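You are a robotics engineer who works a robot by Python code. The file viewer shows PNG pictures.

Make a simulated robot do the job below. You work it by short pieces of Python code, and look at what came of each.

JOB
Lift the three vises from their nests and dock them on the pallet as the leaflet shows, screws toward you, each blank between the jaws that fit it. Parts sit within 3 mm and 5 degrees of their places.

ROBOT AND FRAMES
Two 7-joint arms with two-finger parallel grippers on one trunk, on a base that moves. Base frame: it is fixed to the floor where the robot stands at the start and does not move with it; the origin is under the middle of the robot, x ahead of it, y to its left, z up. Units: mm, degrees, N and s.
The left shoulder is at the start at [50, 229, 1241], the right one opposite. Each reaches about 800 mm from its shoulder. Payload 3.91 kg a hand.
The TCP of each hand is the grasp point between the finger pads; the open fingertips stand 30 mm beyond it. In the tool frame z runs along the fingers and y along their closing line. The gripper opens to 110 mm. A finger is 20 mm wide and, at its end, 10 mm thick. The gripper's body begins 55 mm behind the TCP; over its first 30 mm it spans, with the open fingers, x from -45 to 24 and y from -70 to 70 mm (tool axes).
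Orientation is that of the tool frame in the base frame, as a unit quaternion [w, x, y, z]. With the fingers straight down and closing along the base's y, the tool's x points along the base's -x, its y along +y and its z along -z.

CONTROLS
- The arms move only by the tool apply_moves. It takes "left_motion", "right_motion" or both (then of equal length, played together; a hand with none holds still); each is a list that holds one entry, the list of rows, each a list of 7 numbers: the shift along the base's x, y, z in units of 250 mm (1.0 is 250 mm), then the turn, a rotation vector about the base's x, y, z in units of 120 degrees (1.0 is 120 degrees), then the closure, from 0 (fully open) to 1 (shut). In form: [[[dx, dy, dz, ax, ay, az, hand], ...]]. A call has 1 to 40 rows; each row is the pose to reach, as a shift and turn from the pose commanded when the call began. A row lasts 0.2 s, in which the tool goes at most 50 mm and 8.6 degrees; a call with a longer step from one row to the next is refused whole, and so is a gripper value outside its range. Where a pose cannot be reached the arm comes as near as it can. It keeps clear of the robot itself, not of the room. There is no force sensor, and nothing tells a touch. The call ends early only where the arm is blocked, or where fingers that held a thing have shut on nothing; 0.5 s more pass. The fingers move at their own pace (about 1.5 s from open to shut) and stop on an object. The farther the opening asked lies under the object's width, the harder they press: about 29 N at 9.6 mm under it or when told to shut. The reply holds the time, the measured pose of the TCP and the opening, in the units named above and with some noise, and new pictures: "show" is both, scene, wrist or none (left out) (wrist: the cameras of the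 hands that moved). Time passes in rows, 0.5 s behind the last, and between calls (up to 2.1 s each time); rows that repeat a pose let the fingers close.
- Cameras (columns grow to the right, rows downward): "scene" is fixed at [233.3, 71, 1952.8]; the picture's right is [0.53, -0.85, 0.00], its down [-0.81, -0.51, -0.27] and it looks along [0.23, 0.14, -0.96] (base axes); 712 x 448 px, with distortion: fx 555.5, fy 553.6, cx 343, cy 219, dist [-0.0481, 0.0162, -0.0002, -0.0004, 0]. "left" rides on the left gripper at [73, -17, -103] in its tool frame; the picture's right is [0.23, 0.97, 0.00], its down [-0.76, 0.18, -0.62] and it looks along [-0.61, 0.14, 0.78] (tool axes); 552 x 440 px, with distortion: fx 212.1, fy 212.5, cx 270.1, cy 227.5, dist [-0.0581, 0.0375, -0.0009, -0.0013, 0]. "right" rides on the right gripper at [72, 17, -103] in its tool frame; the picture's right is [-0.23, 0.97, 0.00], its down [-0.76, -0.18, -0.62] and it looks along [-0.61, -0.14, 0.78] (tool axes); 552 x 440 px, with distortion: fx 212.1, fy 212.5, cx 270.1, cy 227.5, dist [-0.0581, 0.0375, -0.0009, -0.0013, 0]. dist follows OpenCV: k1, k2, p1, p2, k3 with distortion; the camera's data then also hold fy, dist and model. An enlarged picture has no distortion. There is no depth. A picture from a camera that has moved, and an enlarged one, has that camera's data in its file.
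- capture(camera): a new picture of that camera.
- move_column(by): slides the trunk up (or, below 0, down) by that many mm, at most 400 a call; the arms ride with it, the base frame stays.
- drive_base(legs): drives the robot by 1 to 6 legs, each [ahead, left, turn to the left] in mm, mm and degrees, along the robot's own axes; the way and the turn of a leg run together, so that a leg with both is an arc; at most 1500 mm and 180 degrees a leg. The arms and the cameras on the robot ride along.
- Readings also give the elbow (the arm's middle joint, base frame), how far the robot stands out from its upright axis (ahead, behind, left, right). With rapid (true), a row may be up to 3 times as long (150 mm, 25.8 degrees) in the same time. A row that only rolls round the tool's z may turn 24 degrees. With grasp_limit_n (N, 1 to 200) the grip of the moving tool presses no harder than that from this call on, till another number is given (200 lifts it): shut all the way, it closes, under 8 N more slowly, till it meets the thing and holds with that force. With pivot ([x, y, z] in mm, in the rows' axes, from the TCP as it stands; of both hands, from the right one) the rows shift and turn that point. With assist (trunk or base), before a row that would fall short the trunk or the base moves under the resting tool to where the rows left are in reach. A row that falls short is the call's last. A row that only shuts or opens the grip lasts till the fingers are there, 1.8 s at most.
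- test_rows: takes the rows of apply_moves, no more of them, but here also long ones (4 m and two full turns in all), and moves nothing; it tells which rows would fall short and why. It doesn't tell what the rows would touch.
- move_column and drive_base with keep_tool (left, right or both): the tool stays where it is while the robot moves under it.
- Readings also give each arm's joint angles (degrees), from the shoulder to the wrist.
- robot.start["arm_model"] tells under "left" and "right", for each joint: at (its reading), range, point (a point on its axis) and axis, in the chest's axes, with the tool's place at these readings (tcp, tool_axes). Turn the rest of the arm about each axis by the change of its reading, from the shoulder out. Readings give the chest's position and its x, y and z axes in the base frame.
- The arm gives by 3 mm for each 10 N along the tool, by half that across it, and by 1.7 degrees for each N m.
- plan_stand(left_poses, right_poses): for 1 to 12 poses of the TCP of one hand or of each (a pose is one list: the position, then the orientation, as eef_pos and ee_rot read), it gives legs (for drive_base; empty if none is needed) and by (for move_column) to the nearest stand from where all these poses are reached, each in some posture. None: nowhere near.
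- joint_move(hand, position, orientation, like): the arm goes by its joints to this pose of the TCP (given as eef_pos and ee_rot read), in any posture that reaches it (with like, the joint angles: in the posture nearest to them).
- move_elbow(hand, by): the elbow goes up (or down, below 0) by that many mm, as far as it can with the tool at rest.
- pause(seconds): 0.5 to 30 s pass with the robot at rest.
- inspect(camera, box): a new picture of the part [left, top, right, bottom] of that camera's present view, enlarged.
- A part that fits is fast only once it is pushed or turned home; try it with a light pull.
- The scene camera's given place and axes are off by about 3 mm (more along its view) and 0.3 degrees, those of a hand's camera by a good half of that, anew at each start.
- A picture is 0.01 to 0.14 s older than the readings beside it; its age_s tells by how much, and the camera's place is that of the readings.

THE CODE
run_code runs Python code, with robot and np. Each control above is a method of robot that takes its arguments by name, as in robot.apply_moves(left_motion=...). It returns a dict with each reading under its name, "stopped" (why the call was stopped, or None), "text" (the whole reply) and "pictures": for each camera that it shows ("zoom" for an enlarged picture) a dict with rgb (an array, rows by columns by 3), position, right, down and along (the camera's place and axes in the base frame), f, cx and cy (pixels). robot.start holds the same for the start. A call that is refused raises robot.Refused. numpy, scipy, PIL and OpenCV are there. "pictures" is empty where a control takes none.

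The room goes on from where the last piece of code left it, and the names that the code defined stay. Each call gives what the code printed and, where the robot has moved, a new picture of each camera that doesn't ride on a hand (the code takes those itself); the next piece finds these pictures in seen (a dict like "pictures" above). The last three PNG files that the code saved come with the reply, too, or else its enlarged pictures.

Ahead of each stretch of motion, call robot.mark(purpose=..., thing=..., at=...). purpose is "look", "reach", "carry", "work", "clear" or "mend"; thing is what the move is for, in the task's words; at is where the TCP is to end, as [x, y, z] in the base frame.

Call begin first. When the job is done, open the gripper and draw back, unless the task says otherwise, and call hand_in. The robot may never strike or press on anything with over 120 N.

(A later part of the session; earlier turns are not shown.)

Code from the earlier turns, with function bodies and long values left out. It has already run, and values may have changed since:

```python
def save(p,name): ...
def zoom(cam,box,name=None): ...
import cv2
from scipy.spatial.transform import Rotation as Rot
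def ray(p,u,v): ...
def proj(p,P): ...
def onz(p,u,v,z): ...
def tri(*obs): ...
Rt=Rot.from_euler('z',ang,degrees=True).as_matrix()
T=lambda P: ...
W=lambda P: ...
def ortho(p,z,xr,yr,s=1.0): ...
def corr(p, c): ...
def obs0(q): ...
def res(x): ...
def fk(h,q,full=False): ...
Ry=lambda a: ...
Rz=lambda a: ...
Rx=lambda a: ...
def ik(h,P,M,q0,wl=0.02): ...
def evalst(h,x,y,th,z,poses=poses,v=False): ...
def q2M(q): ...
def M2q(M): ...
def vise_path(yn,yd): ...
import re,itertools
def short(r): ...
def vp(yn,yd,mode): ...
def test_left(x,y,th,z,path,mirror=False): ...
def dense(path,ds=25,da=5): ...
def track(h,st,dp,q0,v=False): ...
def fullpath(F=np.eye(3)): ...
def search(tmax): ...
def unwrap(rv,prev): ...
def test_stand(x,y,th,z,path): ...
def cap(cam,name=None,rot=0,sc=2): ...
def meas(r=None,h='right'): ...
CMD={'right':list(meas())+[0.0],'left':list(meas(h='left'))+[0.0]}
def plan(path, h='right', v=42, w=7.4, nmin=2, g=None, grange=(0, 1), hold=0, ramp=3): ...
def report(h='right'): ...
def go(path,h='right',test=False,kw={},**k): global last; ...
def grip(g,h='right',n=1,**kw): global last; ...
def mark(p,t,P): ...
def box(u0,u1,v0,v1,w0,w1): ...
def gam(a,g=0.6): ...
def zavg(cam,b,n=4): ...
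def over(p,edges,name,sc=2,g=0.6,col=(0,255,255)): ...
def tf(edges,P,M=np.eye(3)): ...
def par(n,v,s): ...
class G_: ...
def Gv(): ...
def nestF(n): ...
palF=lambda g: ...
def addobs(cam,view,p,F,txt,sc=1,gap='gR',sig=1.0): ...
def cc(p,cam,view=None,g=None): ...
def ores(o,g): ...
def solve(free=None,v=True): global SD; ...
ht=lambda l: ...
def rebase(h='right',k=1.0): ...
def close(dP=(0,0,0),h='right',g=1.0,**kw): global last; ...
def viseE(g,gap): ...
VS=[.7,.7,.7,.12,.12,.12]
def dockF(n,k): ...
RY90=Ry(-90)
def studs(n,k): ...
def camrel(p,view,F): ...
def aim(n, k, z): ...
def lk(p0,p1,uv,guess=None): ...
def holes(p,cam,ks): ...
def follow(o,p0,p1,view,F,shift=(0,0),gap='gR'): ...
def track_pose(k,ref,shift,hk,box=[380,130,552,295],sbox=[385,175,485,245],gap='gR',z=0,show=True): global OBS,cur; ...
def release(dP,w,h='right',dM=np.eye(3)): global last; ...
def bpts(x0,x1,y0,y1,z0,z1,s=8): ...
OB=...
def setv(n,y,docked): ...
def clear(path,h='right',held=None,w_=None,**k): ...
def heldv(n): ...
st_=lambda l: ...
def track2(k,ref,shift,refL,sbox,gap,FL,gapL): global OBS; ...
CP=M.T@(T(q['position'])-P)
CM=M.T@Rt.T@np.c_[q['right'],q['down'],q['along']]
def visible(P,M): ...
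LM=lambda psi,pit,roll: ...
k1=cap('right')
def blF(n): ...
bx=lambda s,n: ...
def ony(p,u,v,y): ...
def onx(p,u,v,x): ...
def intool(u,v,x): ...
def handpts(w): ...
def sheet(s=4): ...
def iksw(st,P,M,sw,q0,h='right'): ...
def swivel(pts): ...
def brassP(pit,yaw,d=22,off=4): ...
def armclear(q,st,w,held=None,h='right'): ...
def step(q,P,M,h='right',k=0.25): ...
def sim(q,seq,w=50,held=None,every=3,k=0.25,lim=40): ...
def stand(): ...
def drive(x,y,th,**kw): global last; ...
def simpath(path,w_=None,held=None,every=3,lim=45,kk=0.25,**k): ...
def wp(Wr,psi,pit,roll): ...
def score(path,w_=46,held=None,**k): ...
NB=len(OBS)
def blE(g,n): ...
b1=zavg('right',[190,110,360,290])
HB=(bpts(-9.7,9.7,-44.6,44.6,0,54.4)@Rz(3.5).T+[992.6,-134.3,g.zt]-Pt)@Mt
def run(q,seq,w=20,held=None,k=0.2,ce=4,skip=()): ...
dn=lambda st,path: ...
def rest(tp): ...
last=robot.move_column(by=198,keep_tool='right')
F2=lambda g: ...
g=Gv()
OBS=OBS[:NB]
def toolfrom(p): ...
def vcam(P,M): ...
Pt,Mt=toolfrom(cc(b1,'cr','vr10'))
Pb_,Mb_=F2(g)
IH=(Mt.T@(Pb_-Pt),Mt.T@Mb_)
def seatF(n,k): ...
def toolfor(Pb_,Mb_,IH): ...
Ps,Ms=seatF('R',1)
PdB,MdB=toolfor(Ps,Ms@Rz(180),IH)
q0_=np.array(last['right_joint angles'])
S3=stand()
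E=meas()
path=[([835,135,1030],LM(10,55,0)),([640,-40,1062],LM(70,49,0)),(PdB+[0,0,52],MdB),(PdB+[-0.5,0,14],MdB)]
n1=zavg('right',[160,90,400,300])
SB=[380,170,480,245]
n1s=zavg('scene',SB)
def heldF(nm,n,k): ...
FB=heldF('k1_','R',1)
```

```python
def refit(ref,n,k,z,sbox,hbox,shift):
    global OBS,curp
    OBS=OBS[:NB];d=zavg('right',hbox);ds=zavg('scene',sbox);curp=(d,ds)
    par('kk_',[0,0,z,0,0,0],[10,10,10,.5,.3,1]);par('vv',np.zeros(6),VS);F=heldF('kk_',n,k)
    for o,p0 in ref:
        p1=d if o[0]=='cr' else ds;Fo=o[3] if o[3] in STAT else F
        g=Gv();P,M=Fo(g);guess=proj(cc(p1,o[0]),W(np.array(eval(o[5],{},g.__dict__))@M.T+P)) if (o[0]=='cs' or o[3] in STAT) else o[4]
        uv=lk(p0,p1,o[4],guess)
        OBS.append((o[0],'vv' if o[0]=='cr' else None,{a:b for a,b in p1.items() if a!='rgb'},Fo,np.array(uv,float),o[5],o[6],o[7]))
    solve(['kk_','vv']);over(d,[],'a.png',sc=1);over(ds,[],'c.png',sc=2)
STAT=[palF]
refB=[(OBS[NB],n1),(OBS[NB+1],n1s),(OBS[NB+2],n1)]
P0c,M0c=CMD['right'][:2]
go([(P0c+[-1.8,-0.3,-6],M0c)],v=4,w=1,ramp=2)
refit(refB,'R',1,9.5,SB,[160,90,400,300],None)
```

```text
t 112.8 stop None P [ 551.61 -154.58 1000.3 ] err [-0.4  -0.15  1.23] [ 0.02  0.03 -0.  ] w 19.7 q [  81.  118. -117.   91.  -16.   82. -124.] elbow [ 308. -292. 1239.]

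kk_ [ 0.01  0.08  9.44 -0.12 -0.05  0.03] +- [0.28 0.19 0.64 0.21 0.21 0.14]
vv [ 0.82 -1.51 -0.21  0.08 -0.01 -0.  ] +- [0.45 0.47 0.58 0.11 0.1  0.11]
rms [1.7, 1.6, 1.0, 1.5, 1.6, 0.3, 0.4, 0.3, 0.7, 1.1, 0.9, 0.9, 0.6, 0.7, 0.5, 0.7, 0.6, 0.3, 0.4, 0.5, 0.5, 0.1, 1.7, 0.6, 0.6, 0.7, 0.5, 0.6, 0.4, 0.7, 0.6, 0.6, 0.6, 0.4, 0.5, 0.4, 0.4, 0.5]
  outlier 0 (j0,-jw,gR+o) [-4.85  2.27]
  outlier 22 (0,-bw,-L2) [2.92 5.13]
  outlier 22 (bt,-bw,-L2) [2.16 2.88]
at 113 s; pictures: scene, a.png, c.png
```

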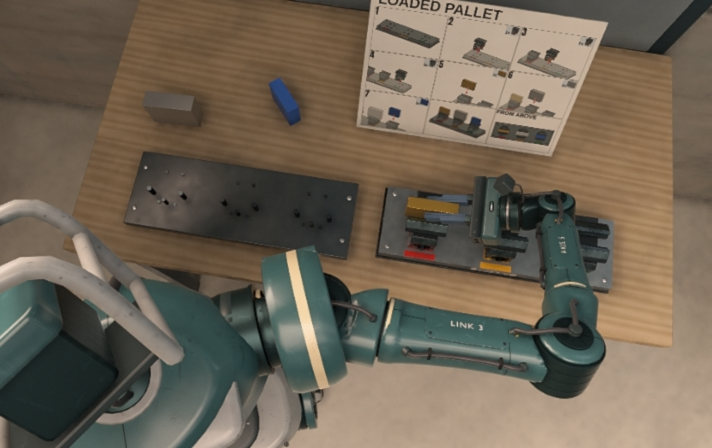

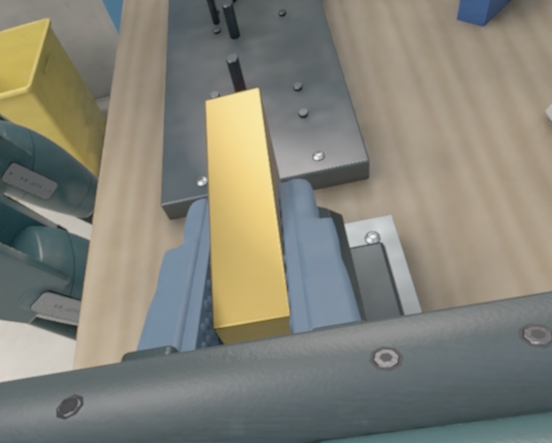

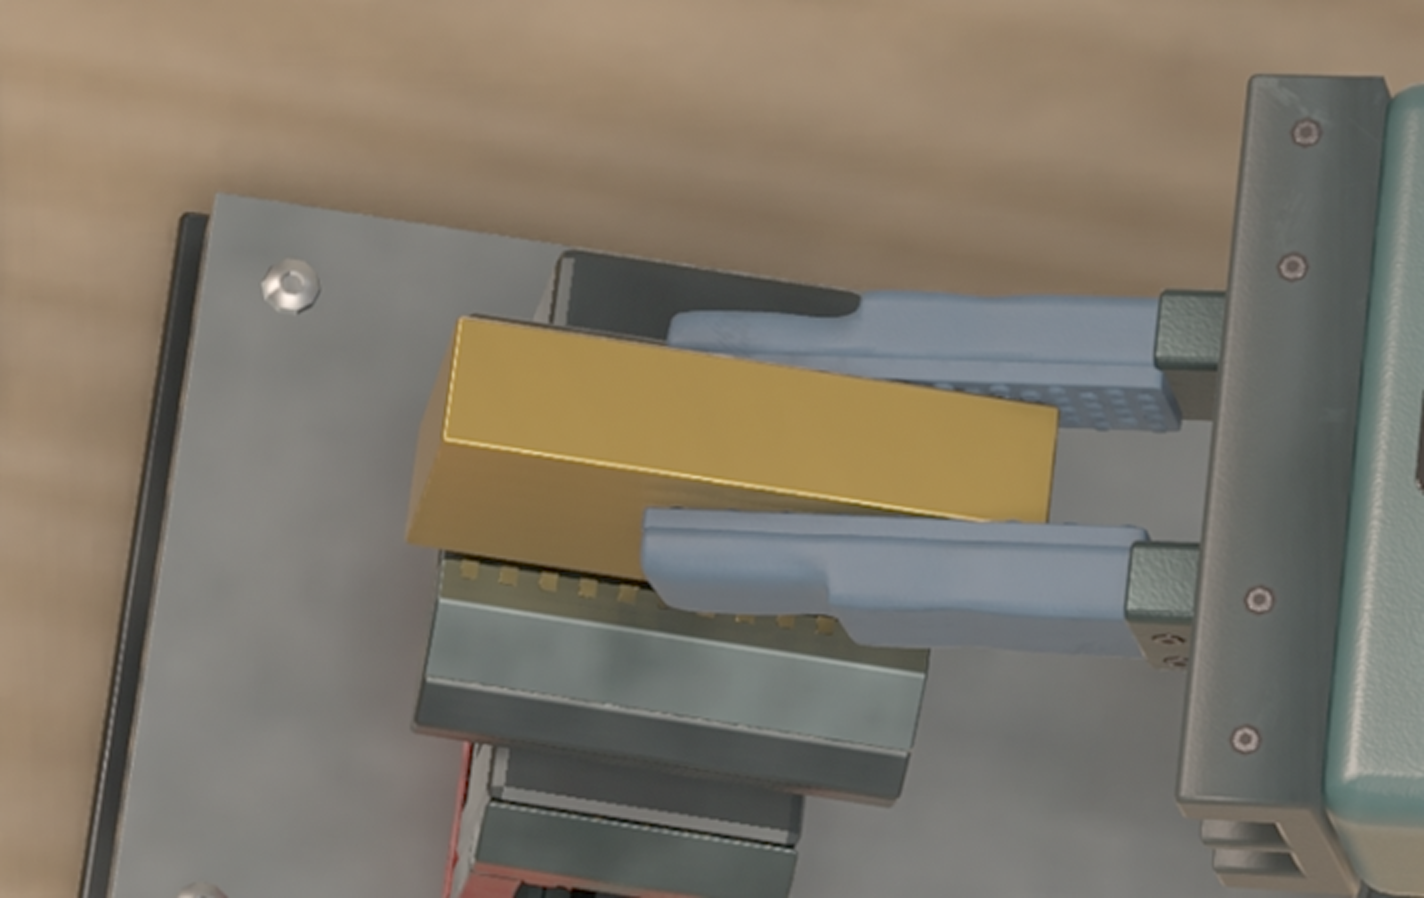

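```python
P0c,M0c=CMD['right'][:2]
go([(P0c+[0,0,-12.5],M0c)],v=4,w=1,ramp=2)
refit(refB,'R',1,0,SB,[160,90,400,300],None)
```

```text
t 113.9 stop None P [ 551.3  -153.25  992.1 ] err [-0.71  1.17  5.53] [ 0.24 -0.01  0.  ] w 19.7 q [  82.  116. -119.   90.  -15.   82. -126.] elbow [ 312. -290. 1233.]

kk_ [ 4.78  0.43  1.57 -0.44 -5.13 -0.26] +- [1.43 0.35 0.69 0.33 1.48 0.16]
vv [ 1.28 -0.95  0.64 -0.02  0.09  0.06] +- [0.5  0.46 0.66 0.11 0.11 0.12]
rms [1.7, 1.6, 1.0, 1.5, 1.6, 0.3, 0.4, 0.3, 0.7, 1.1, 0.9, 0.9, 0.6, 0.7, 0.5, 0.7, 0.6, 0.3, 0.4, 0.5, 0.5, 0.1, 1.7, 0.6, 0.6, 0.7, 0.5, 0.6, 0.4, 0.7, 0.6, 0.6, 0.6, 0.4, 0.5, 1.2, 10.0, 0.5]
  outlier 0 (j0,-jw,gR+o) [-4.85  2.27]
  outlier 22 (0,-bw,-L2) [2.92 5.13]
  outlier 22 (bt,-bw,-L2) [2.16 2.88]
  outlier 36 (-tB,lB,0) [-18.47  21.34]
at 114 s; pictures: scene, a.png, c.png
```

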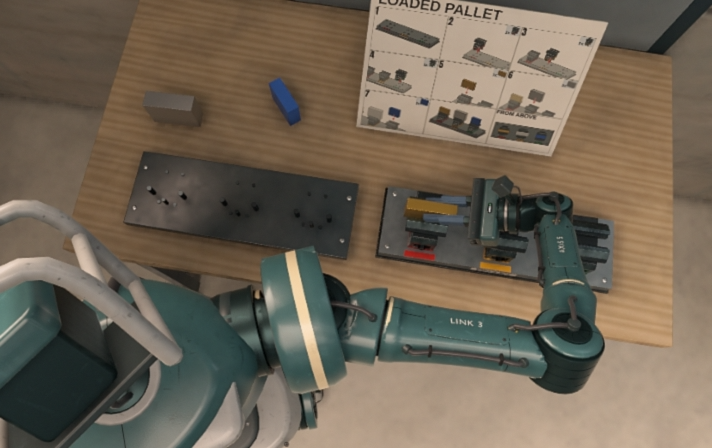

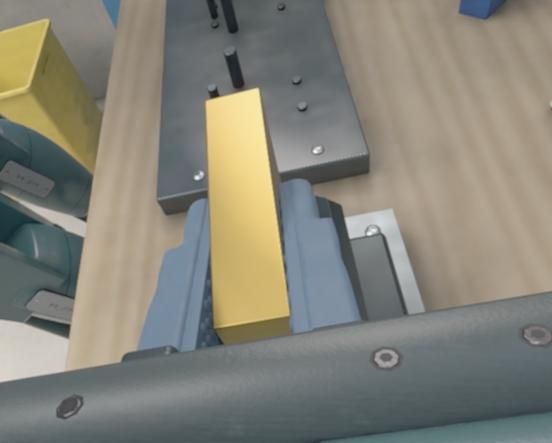

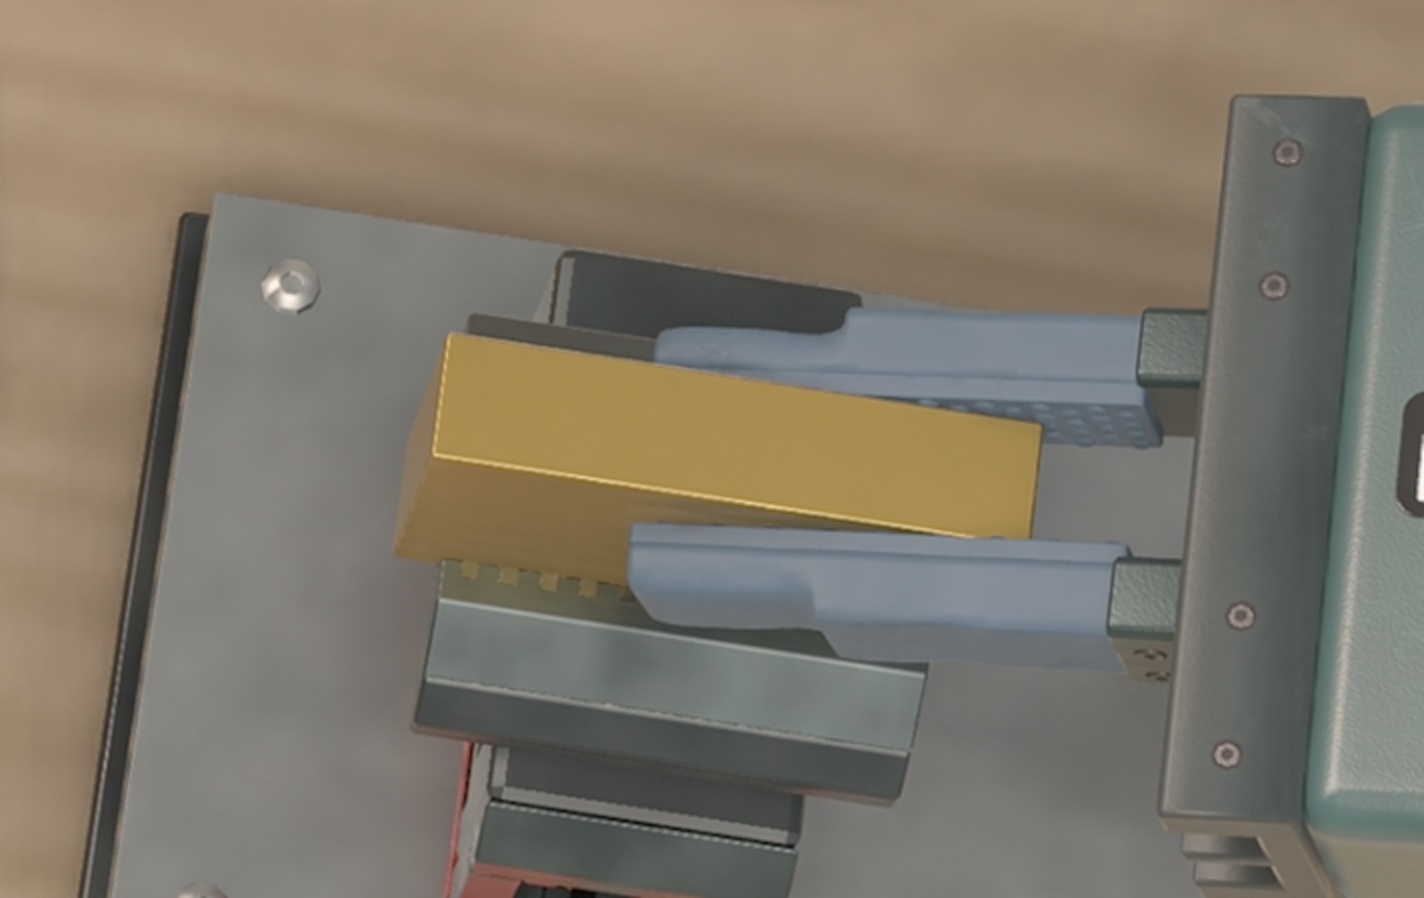

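```python
OBS[NB+1][4][3]=[(394+.5)/2-.5,(555+.5)/2-.5]
par('kk_',np.zeros(6),[10,10,10,.5,.3,1]);solve(['kk_','vv'])
```

```text
kk_ [-0.18  1.11  1.41  0.15 -0.02  0.03] +- [0.28 0.19 0.65 0.21 0.21 0.14]
vv [ 1.37 -0.96  0.15 -0.01  0.02  0.02] +- [0.48 0.44 0.58 0.1  0.1  0.11]
rms [1.7, 1.6, 1.0, 1.5, 1.6, 0.3, 0.4, 0.3, 0.7, 1.1, 0.9, 0.9, 0.6, 0.7, 0.5, 0.7, 0.6, 0.3, 0.4, 0.5, 0.5, 0.1, 1.7, 0.6, 0.6, 0.7, 0.5, 0.6, 0.4, 0.7, 0.6, 0.6, 0.6, 0.4, 0.5, 0.5, 0.3, 0.6]
  outlier 0 (j0,-jw,gR+o) [-4.85  2.27]
  outlier 22 (0,-bw,-L2) [2.92 5.13]
  outlier 22 (bt,-bw,-L2) [2.16 2.88]
at 114 s; pictures: none, as the robot has not moved
```

```python
OBS=OBS[:NB];before=curp[1]
mark('clear','brass blank',[553,-156,1050])
release(np.array([0,-0.4,2.5]),52)
OB['brass']=(543,563,-179,-89,949,1004);g=Gv()
TP=86
MgS=LM(90+g.bS[2],TP,0);PgS=np.r_[g.bS[:2],g.zt+g.hS-8]
path=[(CMD['right'][0]+[1,-2,56],LM(90,26,0)),([630,90,1060],LM(90,56,0)),(PgS+[-10,-40,85],LM(91.5,TP-3,0)),(PgS+[0,0,52],MgS),(PgS,MgS)]
qe=simpath(path,w_=60,v=30,w=5,ramp=4,every=2,kk=.15,lim=30);go(path,v=30,w=5,ramp=4,test=True)
IHS=(MgS.T@(blF('S')(g)[0]-PgS),MgS.T@blF('S')(g)[1]);PdS,MdS=toolfor(*seatF('Y',0),IHS);print(PdS)
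HS=bpts(-g.tS,g.tS,-g.lS,g.lS,0,g.hS)@IHS[1].T+IHS[0]
pathS=[(PgS+[0,0,45],MgS),([675,230,1025],MdS),([650,-60,1045],MdS),([625,-235,1048],MdS),(PdS+[0,0,30],MdS),(PdS+[0,0,12],MdS)]
print(run(qe,dn(stand(),[(PgS,MgS)]+pathS),w=33,held=HS,k=.15,ce=1))
```

```text
t 115.5 stop None P [ 552.34 -154.89  989.8 ] err [ 0.34 -0.06  0.73] [ 0.37 -0.08 -0.23] w 51.9 q [  82.  116. -120.   90.  -15.   82. -126.] elbow [ 315. -290. 1235.]
0 [ 552. -155.  996.] [  80.  117. -117.   91.  -16.   82. -125.] sw -60 el [ 310. -289. 1240.] {'Rb': 19, 'Yb': 25, 'brass': 19}
2 [ 552. -157. 1034.] [  76.  121. -107.   95.  -18.   82. -119.] sw -64 el [ 292. -288. 1256.] {'brass': 21}
4 [ 564. -127. 1053.] [  71.  123.  -96.  105.  -25.   74. -108.] sw -68 el [ 287. -285. 1276.] {'brass': 26}
6 [ 582.  -70. 1057.] [ 66. 120. -87. 115. -32.  63. -95.] sw -70 el [ 309. -285. 1284.] {}
8 [ 599.  -14. 1059.] [ 61. 113. -76. 121. -42.  55. -79.] sw -73 el [ 346. -283. 1283.] {}
10 [ 616.   43. 1060.] [ 56. 103. -65. 124. -56.  54. -57.] sw -80 el [ 398. -275. 1264.] {}
12 [ 633.  100. 1060.] [ 55.  88. -56. 123. -73.  62. -36.] sw -91 el [ 461. -250. 1221.] {}
14 [ 649.  157. 1057.] [ 60.  71. -56. 119. -86.  74. -22.] sw -101 el [ 524. -198. 1178.] {}
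16 [ 665.  214. 1049.] [ 66.  56. -60. 111. -94.  83. -15.] sw -106 el [ 570. -133. 1159.] {}
18 [ 681.  270. 1037.] [ 71.  42. -66. 101. -99.  87. -13.] sw -108 el [ 599.  -65. 1156.] {}
20 [ 695.  325. 1022.] [  75.   30.  -71.   87. -101.   89.  -14.] sw -107 el [ 612.    3. 1161.] {}
22 [ 710.  379. 1003.] [  78.   17.  -76.   69. -103.   89.  -17.] sw -105 el [ 610.   75. 1168.] {}
24 [719. 417. 963.] [  77.    6.  -80.   52. -104.   85.  -23.] sw -103 el [ 593.  131. 1163.] {'grey': 12}
26 [719. 417. 926.] [  75.    5.  -82.   49. -104.   81.  -25.] sw -102 el [ 587.  135. 1148.] {'grey': 10}
27 [719. 417. 919.] [  74.    5.  -83.   48. -104.   80.  -25.] sw -102 el [ 586.  136. 1146.] {'grey': 10}
28 every row is in reach
[ 553.13 -285.12 1018.45]
(array([ 76.72, 127.93, -87.48, 105.37, -80.16,  80.14, -89.83]), 19, (2, 35), 8, {'table': 0, 'grey': 0, 'Rb': 27, 'Ya': 25, 'Yb': 4, 'brass': 31})
at 115 s; pictures: scene
```

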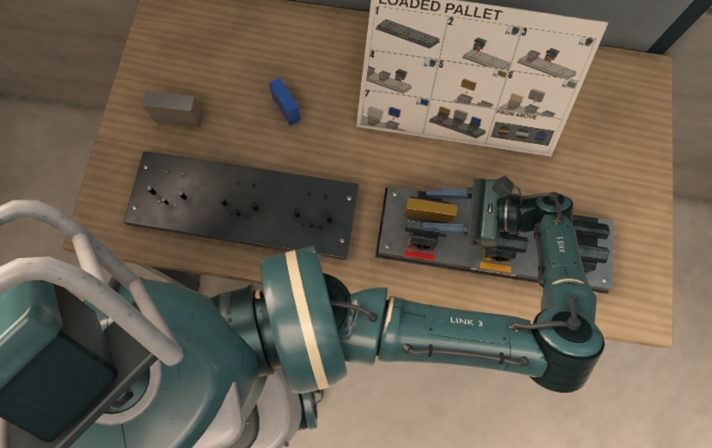

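```python
path[0]=(CMD['right'][0]+[1,-4,66],LM(90,29,0));path[1]=([630,90,1068],LM(90,57,0))
mark('reach','grey blank',PgS)
go(path,v=30,w=5,ramp=4,g=1-62/110,grange=(.2,.6))
HBOX=[150,60,420,300]
s1_=zavg('right',HBOX);g=Gv();over(cc(s1_,'cr'),tf(blE(g,'S'),*blF('S')(g)),'a.png')
aft=zavg('scene',SB);over(cc(aft,'cs'),tf(blE(g,'B'),*seatF('R',1)),'c.png')
```

```text
t 121.7 stop None P [718.66 416.72 919.7 ] err [-0.14  0.12  0.76] [ 0.32  0.06 -0.1 ] w 60.6 q [  73.    5.  -81.   48. -106.   81.  -25.] elbow [ 587.  135. 1142.]
at 122 s; pictures: scene, a.png, c.png
```

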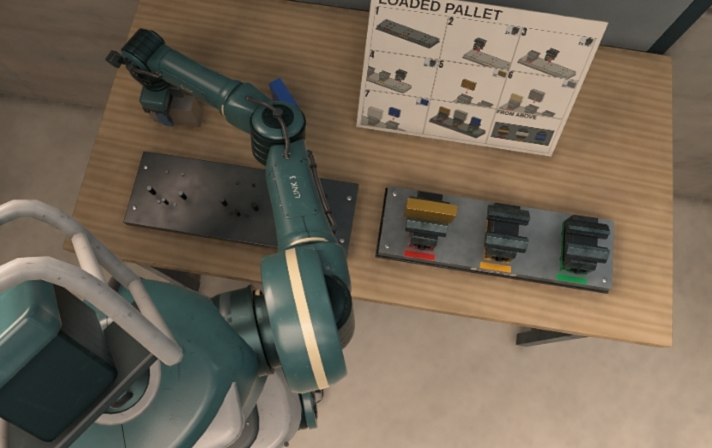

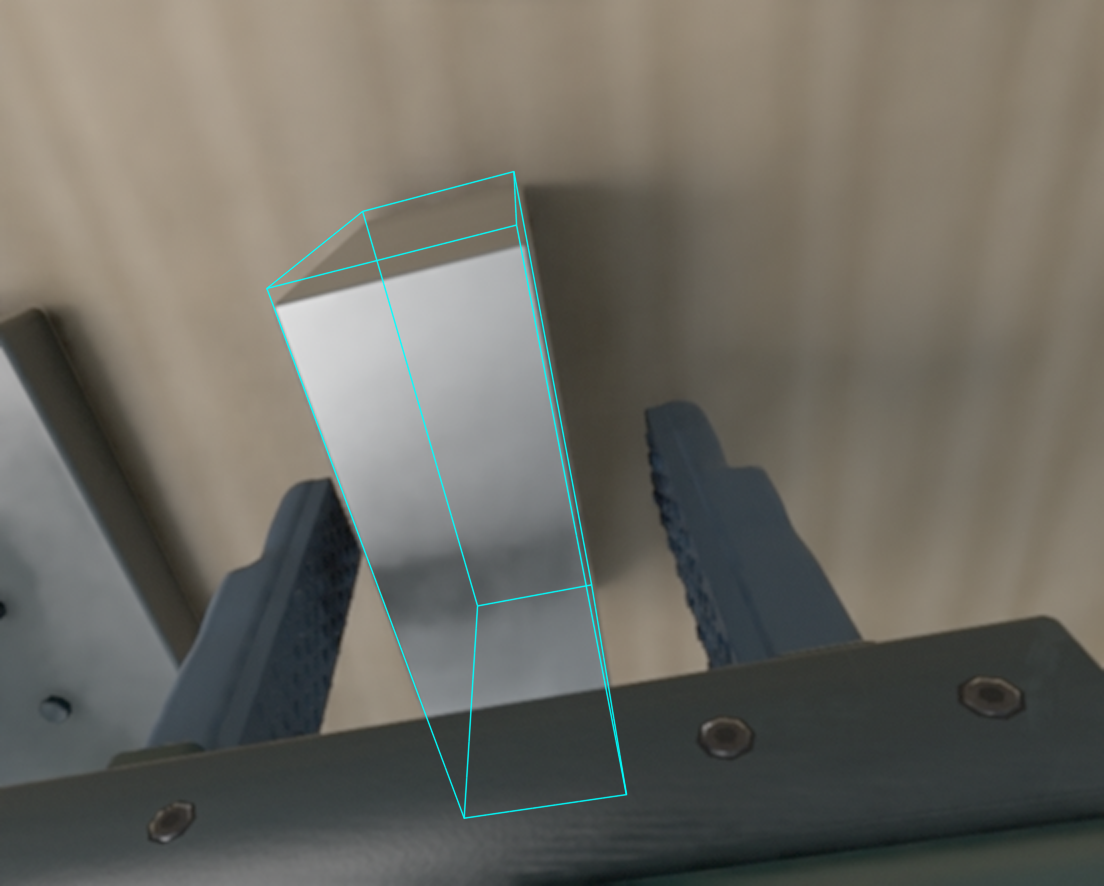

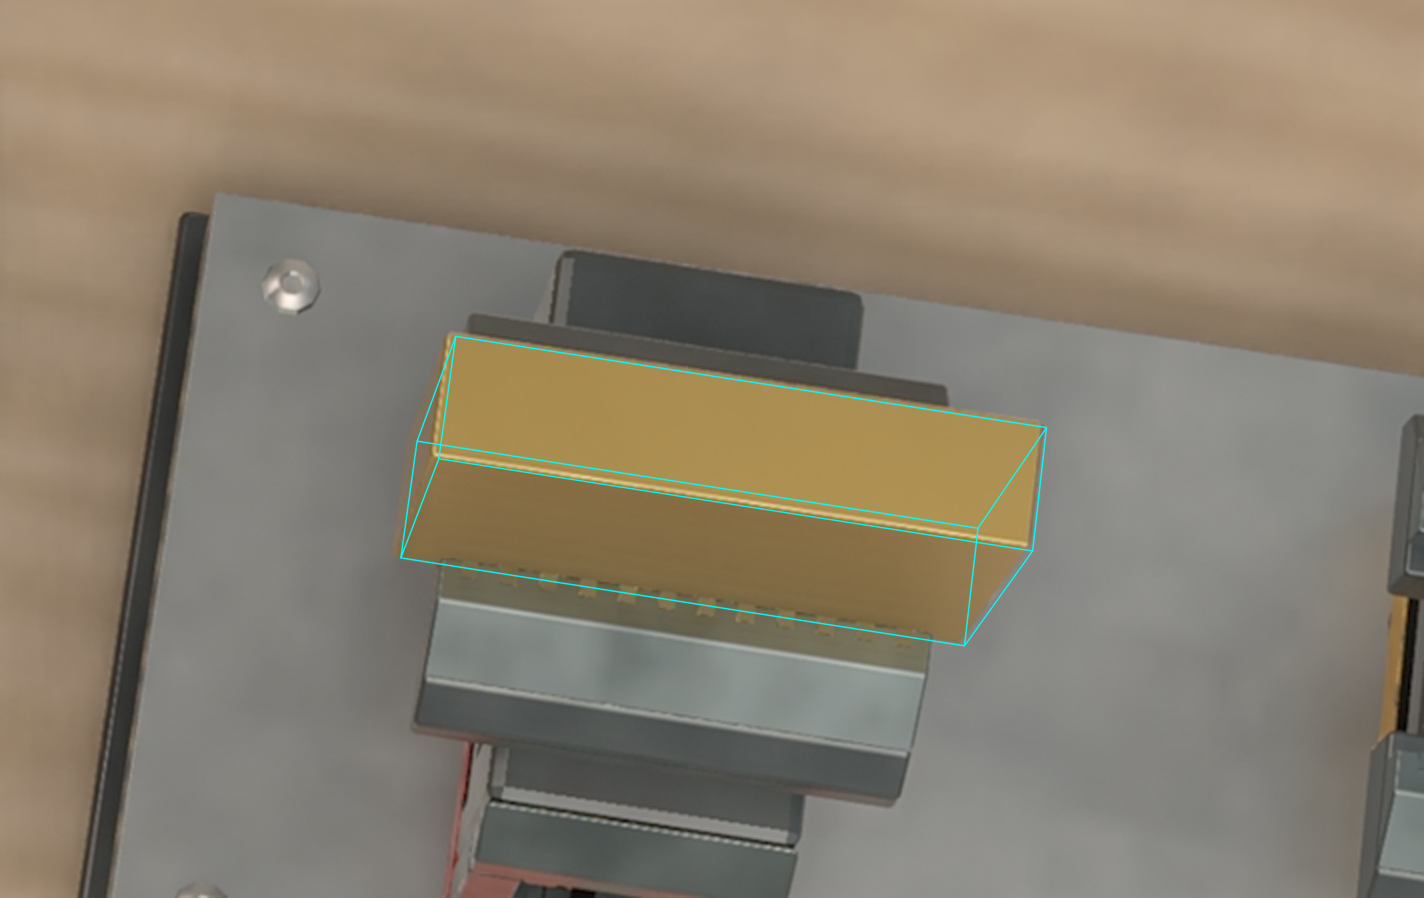

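```python
close()
assert 29<last['right_width']<36
s2_=zavg('right',HBOX);OB.pop('grey')
P0c,M0c=CMD['right'][:2];Pq=PdS+[-0.3,1.5,0]
path=[(P0c+[0,0,45],M0c),([675,230,1028],MdS),([652,-60,1050],MdS),([625,-240,1054],MdS),(Pq+[0,0,34],MdS),(Pq+[0,0,13],MdS)]
simpath(path,held=HS,v=30,w=5,ramp=5,every=2,kk=.15,lim=40)
mark('carry','grey blank',Pq)
go(path,v=30,w=5,ramp=5)
o1=zavg('right',HBOX);over(o1,[],'a.png');over(s2_,[],'b.png',sc=1)
SB=[460,170,580,265];o1s=zavg('scene',SB);over(o1s,[],'c.png')
```

```text
t 122.5 stop None P [718.21 416.7  919.7 ] err [-0.58  0.09  0.76] [ 0.32  0.06 -0.1 ] w 34.1 q [  73.    5.  -81.   49. -106.   80.  -25.] elbow [ 587.  135. 1142.]
0 [719. 417. 925.] [  74.    5.  -81.   49. -105.   81.  -25.] sw -103 el [ 586.  136. 1147.] {'table': 5}
2 [719. 417. 955.] [  77.    6.  -81.   52. -103.   84.  -23.] sw -102 el [ 592.  132. 1162.] {'table': 35}
4 [710. 387. 993.] [  80.   14.  -81.   65. -101.   88.  -18.] sw -101 el [ 608.   91. 1177.] {}
6 [ 696.  332. 1010.] [ 80.  26. -81.  81. -99.  90. -12.] sw -100 el [ 617.   29. 1184.] {}
8 [ 683.  275. 1021.] [ 81.  37. -81.  94. -96.  90. -10.] sw -98 el [ 614.  -30. 1191.] {}
10 [ 673.  216. 1030.] [ 81.  48. -81. 104. -94.  90. -10.] sw -96 el [ 599.  -87. 1199.] {}
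12 [ 668.  157. 1036.] [ 82.  59. -81. 111. -92.  90. -14.] sw -95 el [ 574. -141. 1207.] {}
14 [ 664.   98. 1042.] [ 82.  70. -80. 115. -90.  89. -21.] sw -94 el [ 539. -188. 1215.] {}
16 [ 660.   38. 1046.] [ 82.  80. -80. 118. -88.  89. -29.] sw -92 el [ 497. -227. 1222.] {}
18 [ 656.  -21. 1049.] [ 82.  90. -80. 118. -87.  88. -39.] sw -91 el [ 452. -255. 1230.] {}
20 [ 650.  -80. 1051.] [ 81.  99. -80. 116. -85.  88. -49.] sw -90 el [ 409. -273. 1237.] {}
22 [ 644. -140. 1052.] [ 80. 106. -80. 111. -84.  87. -61.] sw -88 el [ 373. -283. 1244.] {}
24 [ 636. -199. 1054.] [ 79. 111. -80. 105. -83.  87. -72.] sw -87 el [ 345. -287. 1250.] {'Rb': 37, 'Yb': 37}
26 [ 614. -252. 1054.] [ 78. 117. -81. 101. -81.  86. -82.] sw -84 el [ 314. -288. 1258.] {'Rb': 39, 'Yb': 27}
28 [ 566. -278. 1053.] [ 77. 126. -83. 105. -80.  85. -88.] sw -82 el [ 267. -284. 1268.] {'Yb': 27}
30 [ 553. -284. 1037.] [ 76. 128. -86. 106. -80.  81. -90.] sw -79 el [ 256. -282. 1271.] {'Ya': 32, 'Yb': 11}
31 [ 553. -284. 1031.] [ 76. 128. -87. 106. -80.  80. -90.] sw -78 el [ 257. -282. 1272.] {'Ya': 26, 'Yb': 5}
t 129.3 stop None P [ 554.16 -284.14 1032.  ] err [ 1.32 -0.52  0.55] [ 0.18  0.15 -0.09] w 34.1 q [ 74. 128. -86. 106. -78.  78. -90.] elbow [ 259. -283. 1282.]
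at 129 s; pictures: scene, a.png, b.png, c.png
```

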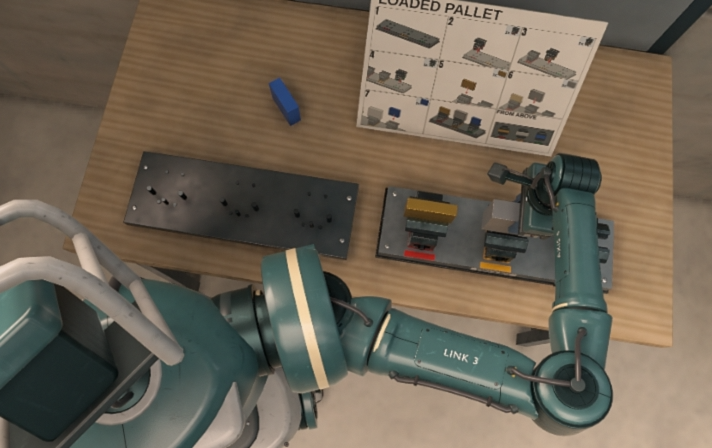

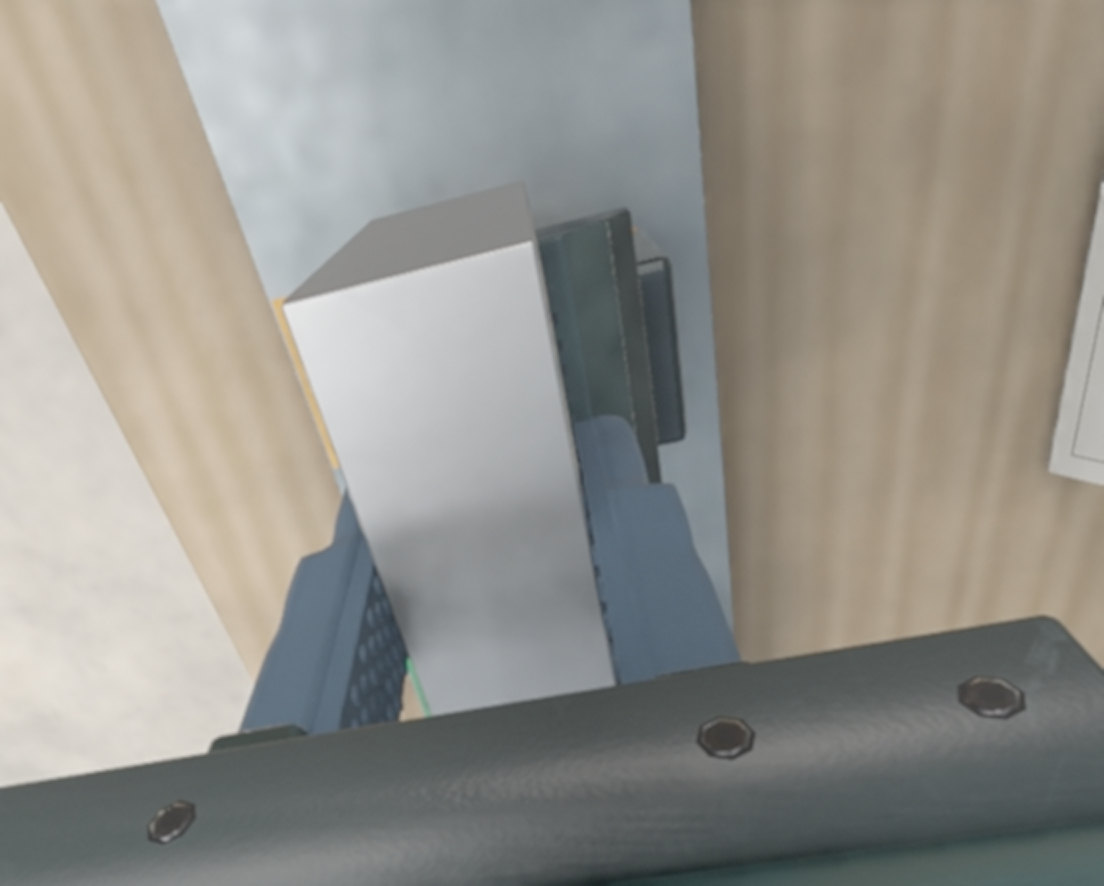

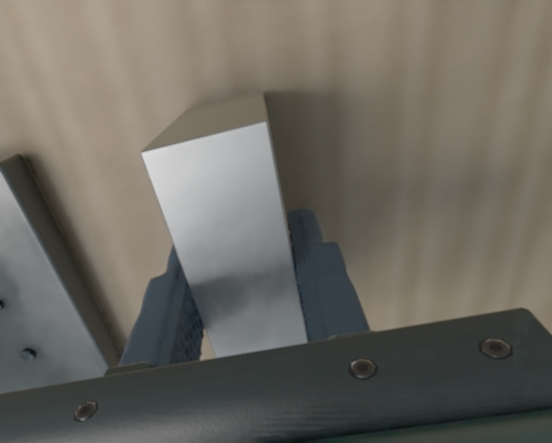

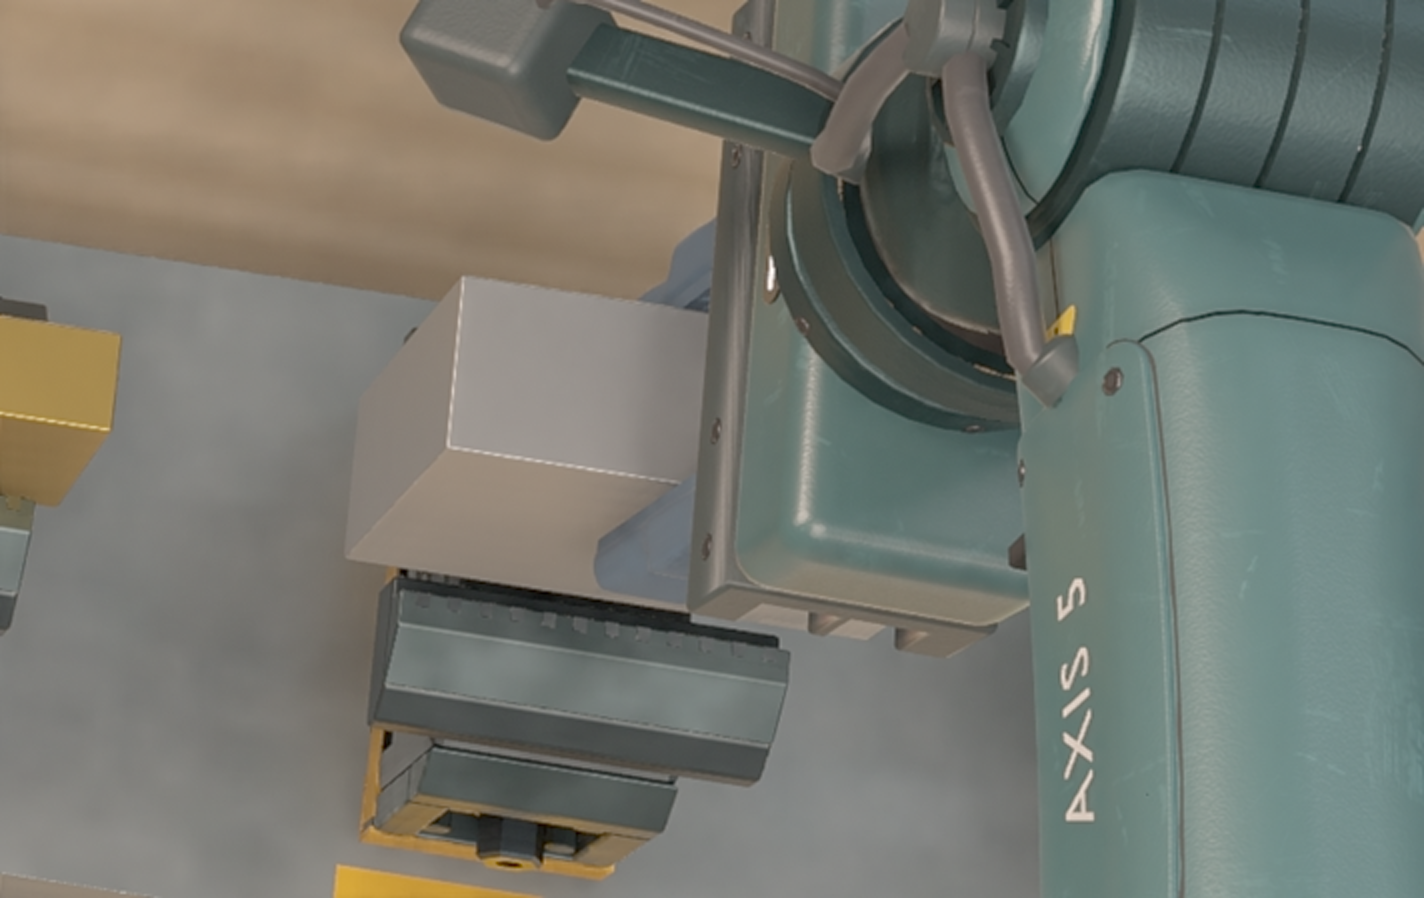

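```python
OBS=OBS[:NB];par('vr12',np.zeros(6),VS)
addobs('cr','vr12',s1_,blF('S'),bx('275,306:-t,l,h;525,245:t,l,h','S'),sc=2);NB=len(OBS)
par('k2_',[0,0,13,0,0,0],[10,10,10,.3,.3,.3]);par('vr13',np.zeros(6),VS)
FS=heldF('k2_','Y',0);FY=dockF('dY',0);STAT=[palF,FY]
addobs('cr','vr13',o1,FS,bx('283,303:-t,l,h;534,240:t,l,h;373,220:-t,l,0;525,182:t,l,0','S'),sc=2)
addobs('cs',None,o1s,FS,bx('463,276:t,l,h;448,448:-t,l,h;346,558:-t,l,0;360,398:t,l,0','S'),sc=2,sig=.7)
addobs('cr','vr13',o1,FY,'629,208:j1,jw,-g-o;606,221:js,jw,-g-c',sc=2,gap='gY')
addobs('cr','vr13',o1,palF,'273,299:sx0,sw,0;334,470:sx0,-sw,0',sc=2)
solve(['k2_','vr13','vr12','tS','lS','hS','bS']);g=Gv()
over(cc(o1,'cr','vr13'),tf(blE(g,'S'),*FS(g))+tf(viseE(g,g.gY),*FY(g)),'a.png')
over(cc(o1s,'cs'),tf(blE(g,'S'),*FS(g))+tf(viseE(g,g.gY)[12:],*FY(g)),'c.png')
```

```text
tS=16.54 lS=51.31 hS=77.91
k2_ [ 2.05  0.07 13.1  -0.04  0.22  0.06] +- [0.33 0.26 0.76 0.15 0.16 0.23]
vr13 [ 0.28 -0.47 -0.19  0.03  0.01  0.01] +- [0.41 0.38 0.56 0.09 0.1  0.11]
vr12 [-0.86 -1.65 -0.74  0.07 -0.04 -0.02] +- [0.35 0.51 0.68 0.13 0.12 0.12]
bS [718.77 416.5    1.81] +- [0.2  0.18 0.15]
rms [1.7, 1.6, 1.0, 1.5, 1.6, 0.3, 0.4, 0.3, 0.7, 1.1, 0.9, 0.9, 0.6, 0.7, 0.5, 0.7, 0.6, 0.3, 0.4, 0.5, 0.5, 0.1, 1.7, 0.6, 0.6, 0.7, 0.5, 0.6, 0.4, 0.7, 0.6, 0.6, 0.9, 0.4, 0.5, 0.3, 0.4, 0.4, 0.8, 0.6]
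  outlier 0 (j0,-jw,gR+o) [-4.85  2.27]
  outlier 22 (0,-bw,-L2) [2.92 5.13]
  outlier 22 (bt,-bw,-L2) [2.16 2.88]
at 129 s; pictures: a.png, c.png
```

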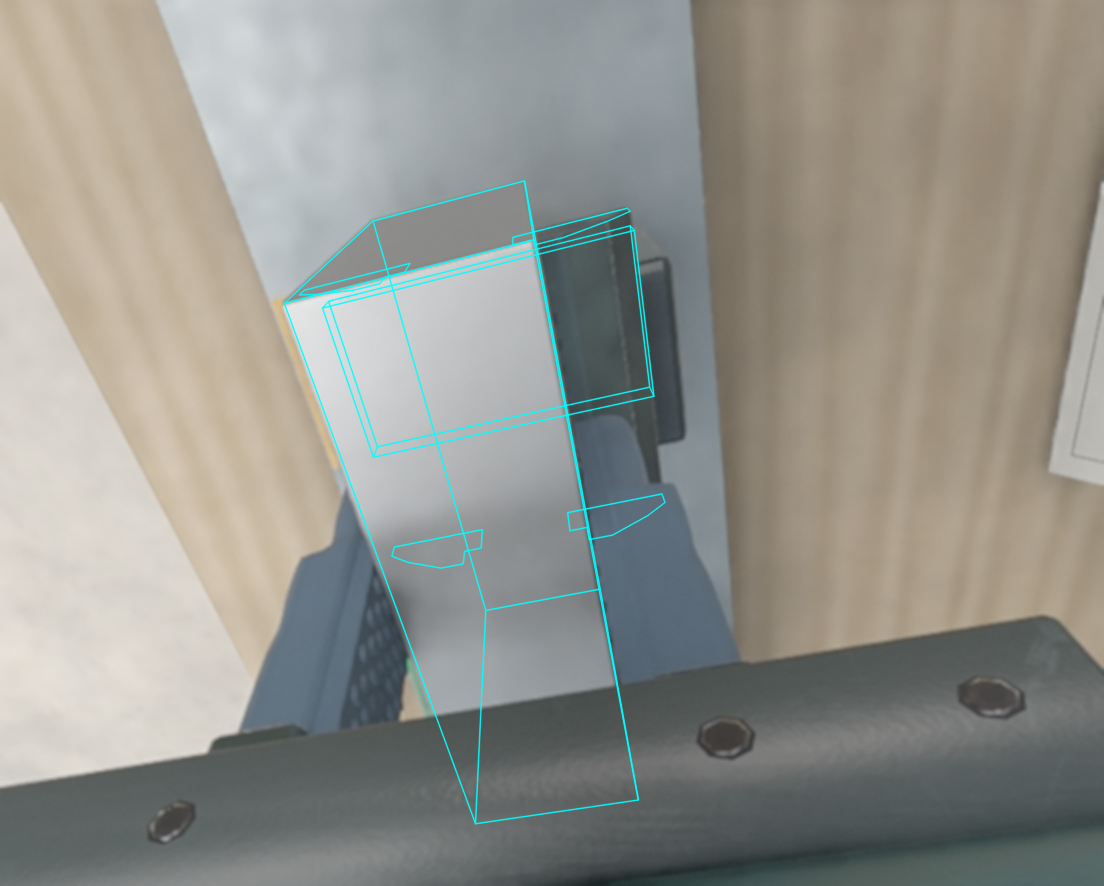

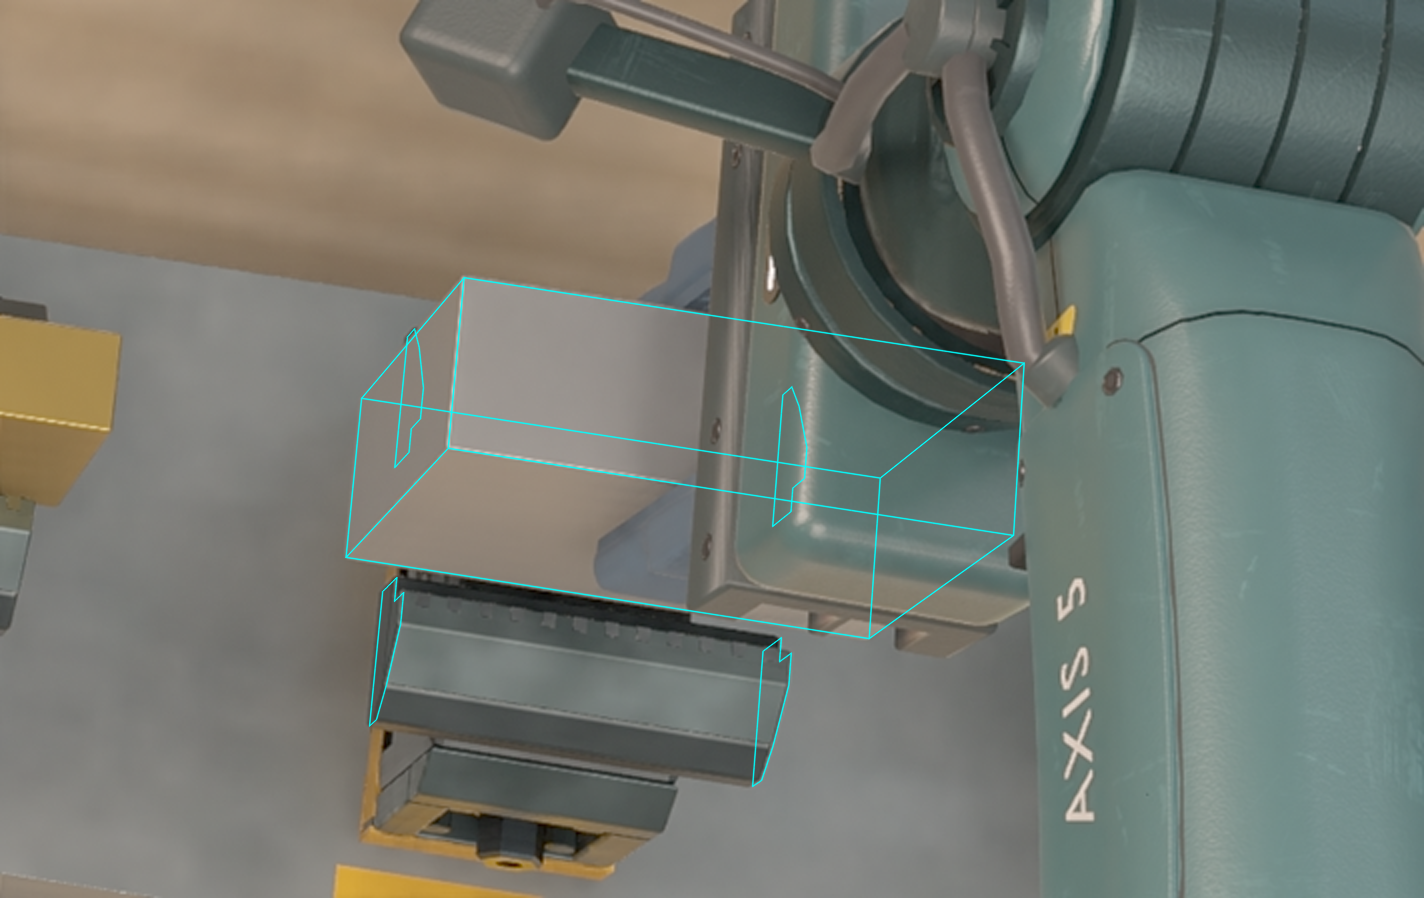

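```python
refS=[(OBS[NB],o1),(OBS[NB+1],o1s),(OBS[NB+2],o1)]
P0c,M0c=CMD['right'][:2];Mq=Ry(-0.15)@M0c
go([(P0c+[-1.9,0,-3],Mq),(P0c+[-1.9,-0.2,-14.5],Mq)],v=3.5,w=1,ramp=2)
o2=zavg('right',HBOX);o2s=zavg('scene',SB)
over(o2,[],'a.png',sc=2);over(cc(o2s,'cs'),tf(blE(g,'S'),*seatF('Y',0)),'c.png')
```

```text
t 130.7 stop None P [ 552.06 -282.17 1019.3 ] err [1.13 1.65 2.35] [ 0.24  0.2  -0.03] w 34.1 q [ 74. 128. -89. 106. -79.  76. -90.] elbow [ 257. -284. 1282.]
at 131 s; pictures: scene, a.png, c.png
```

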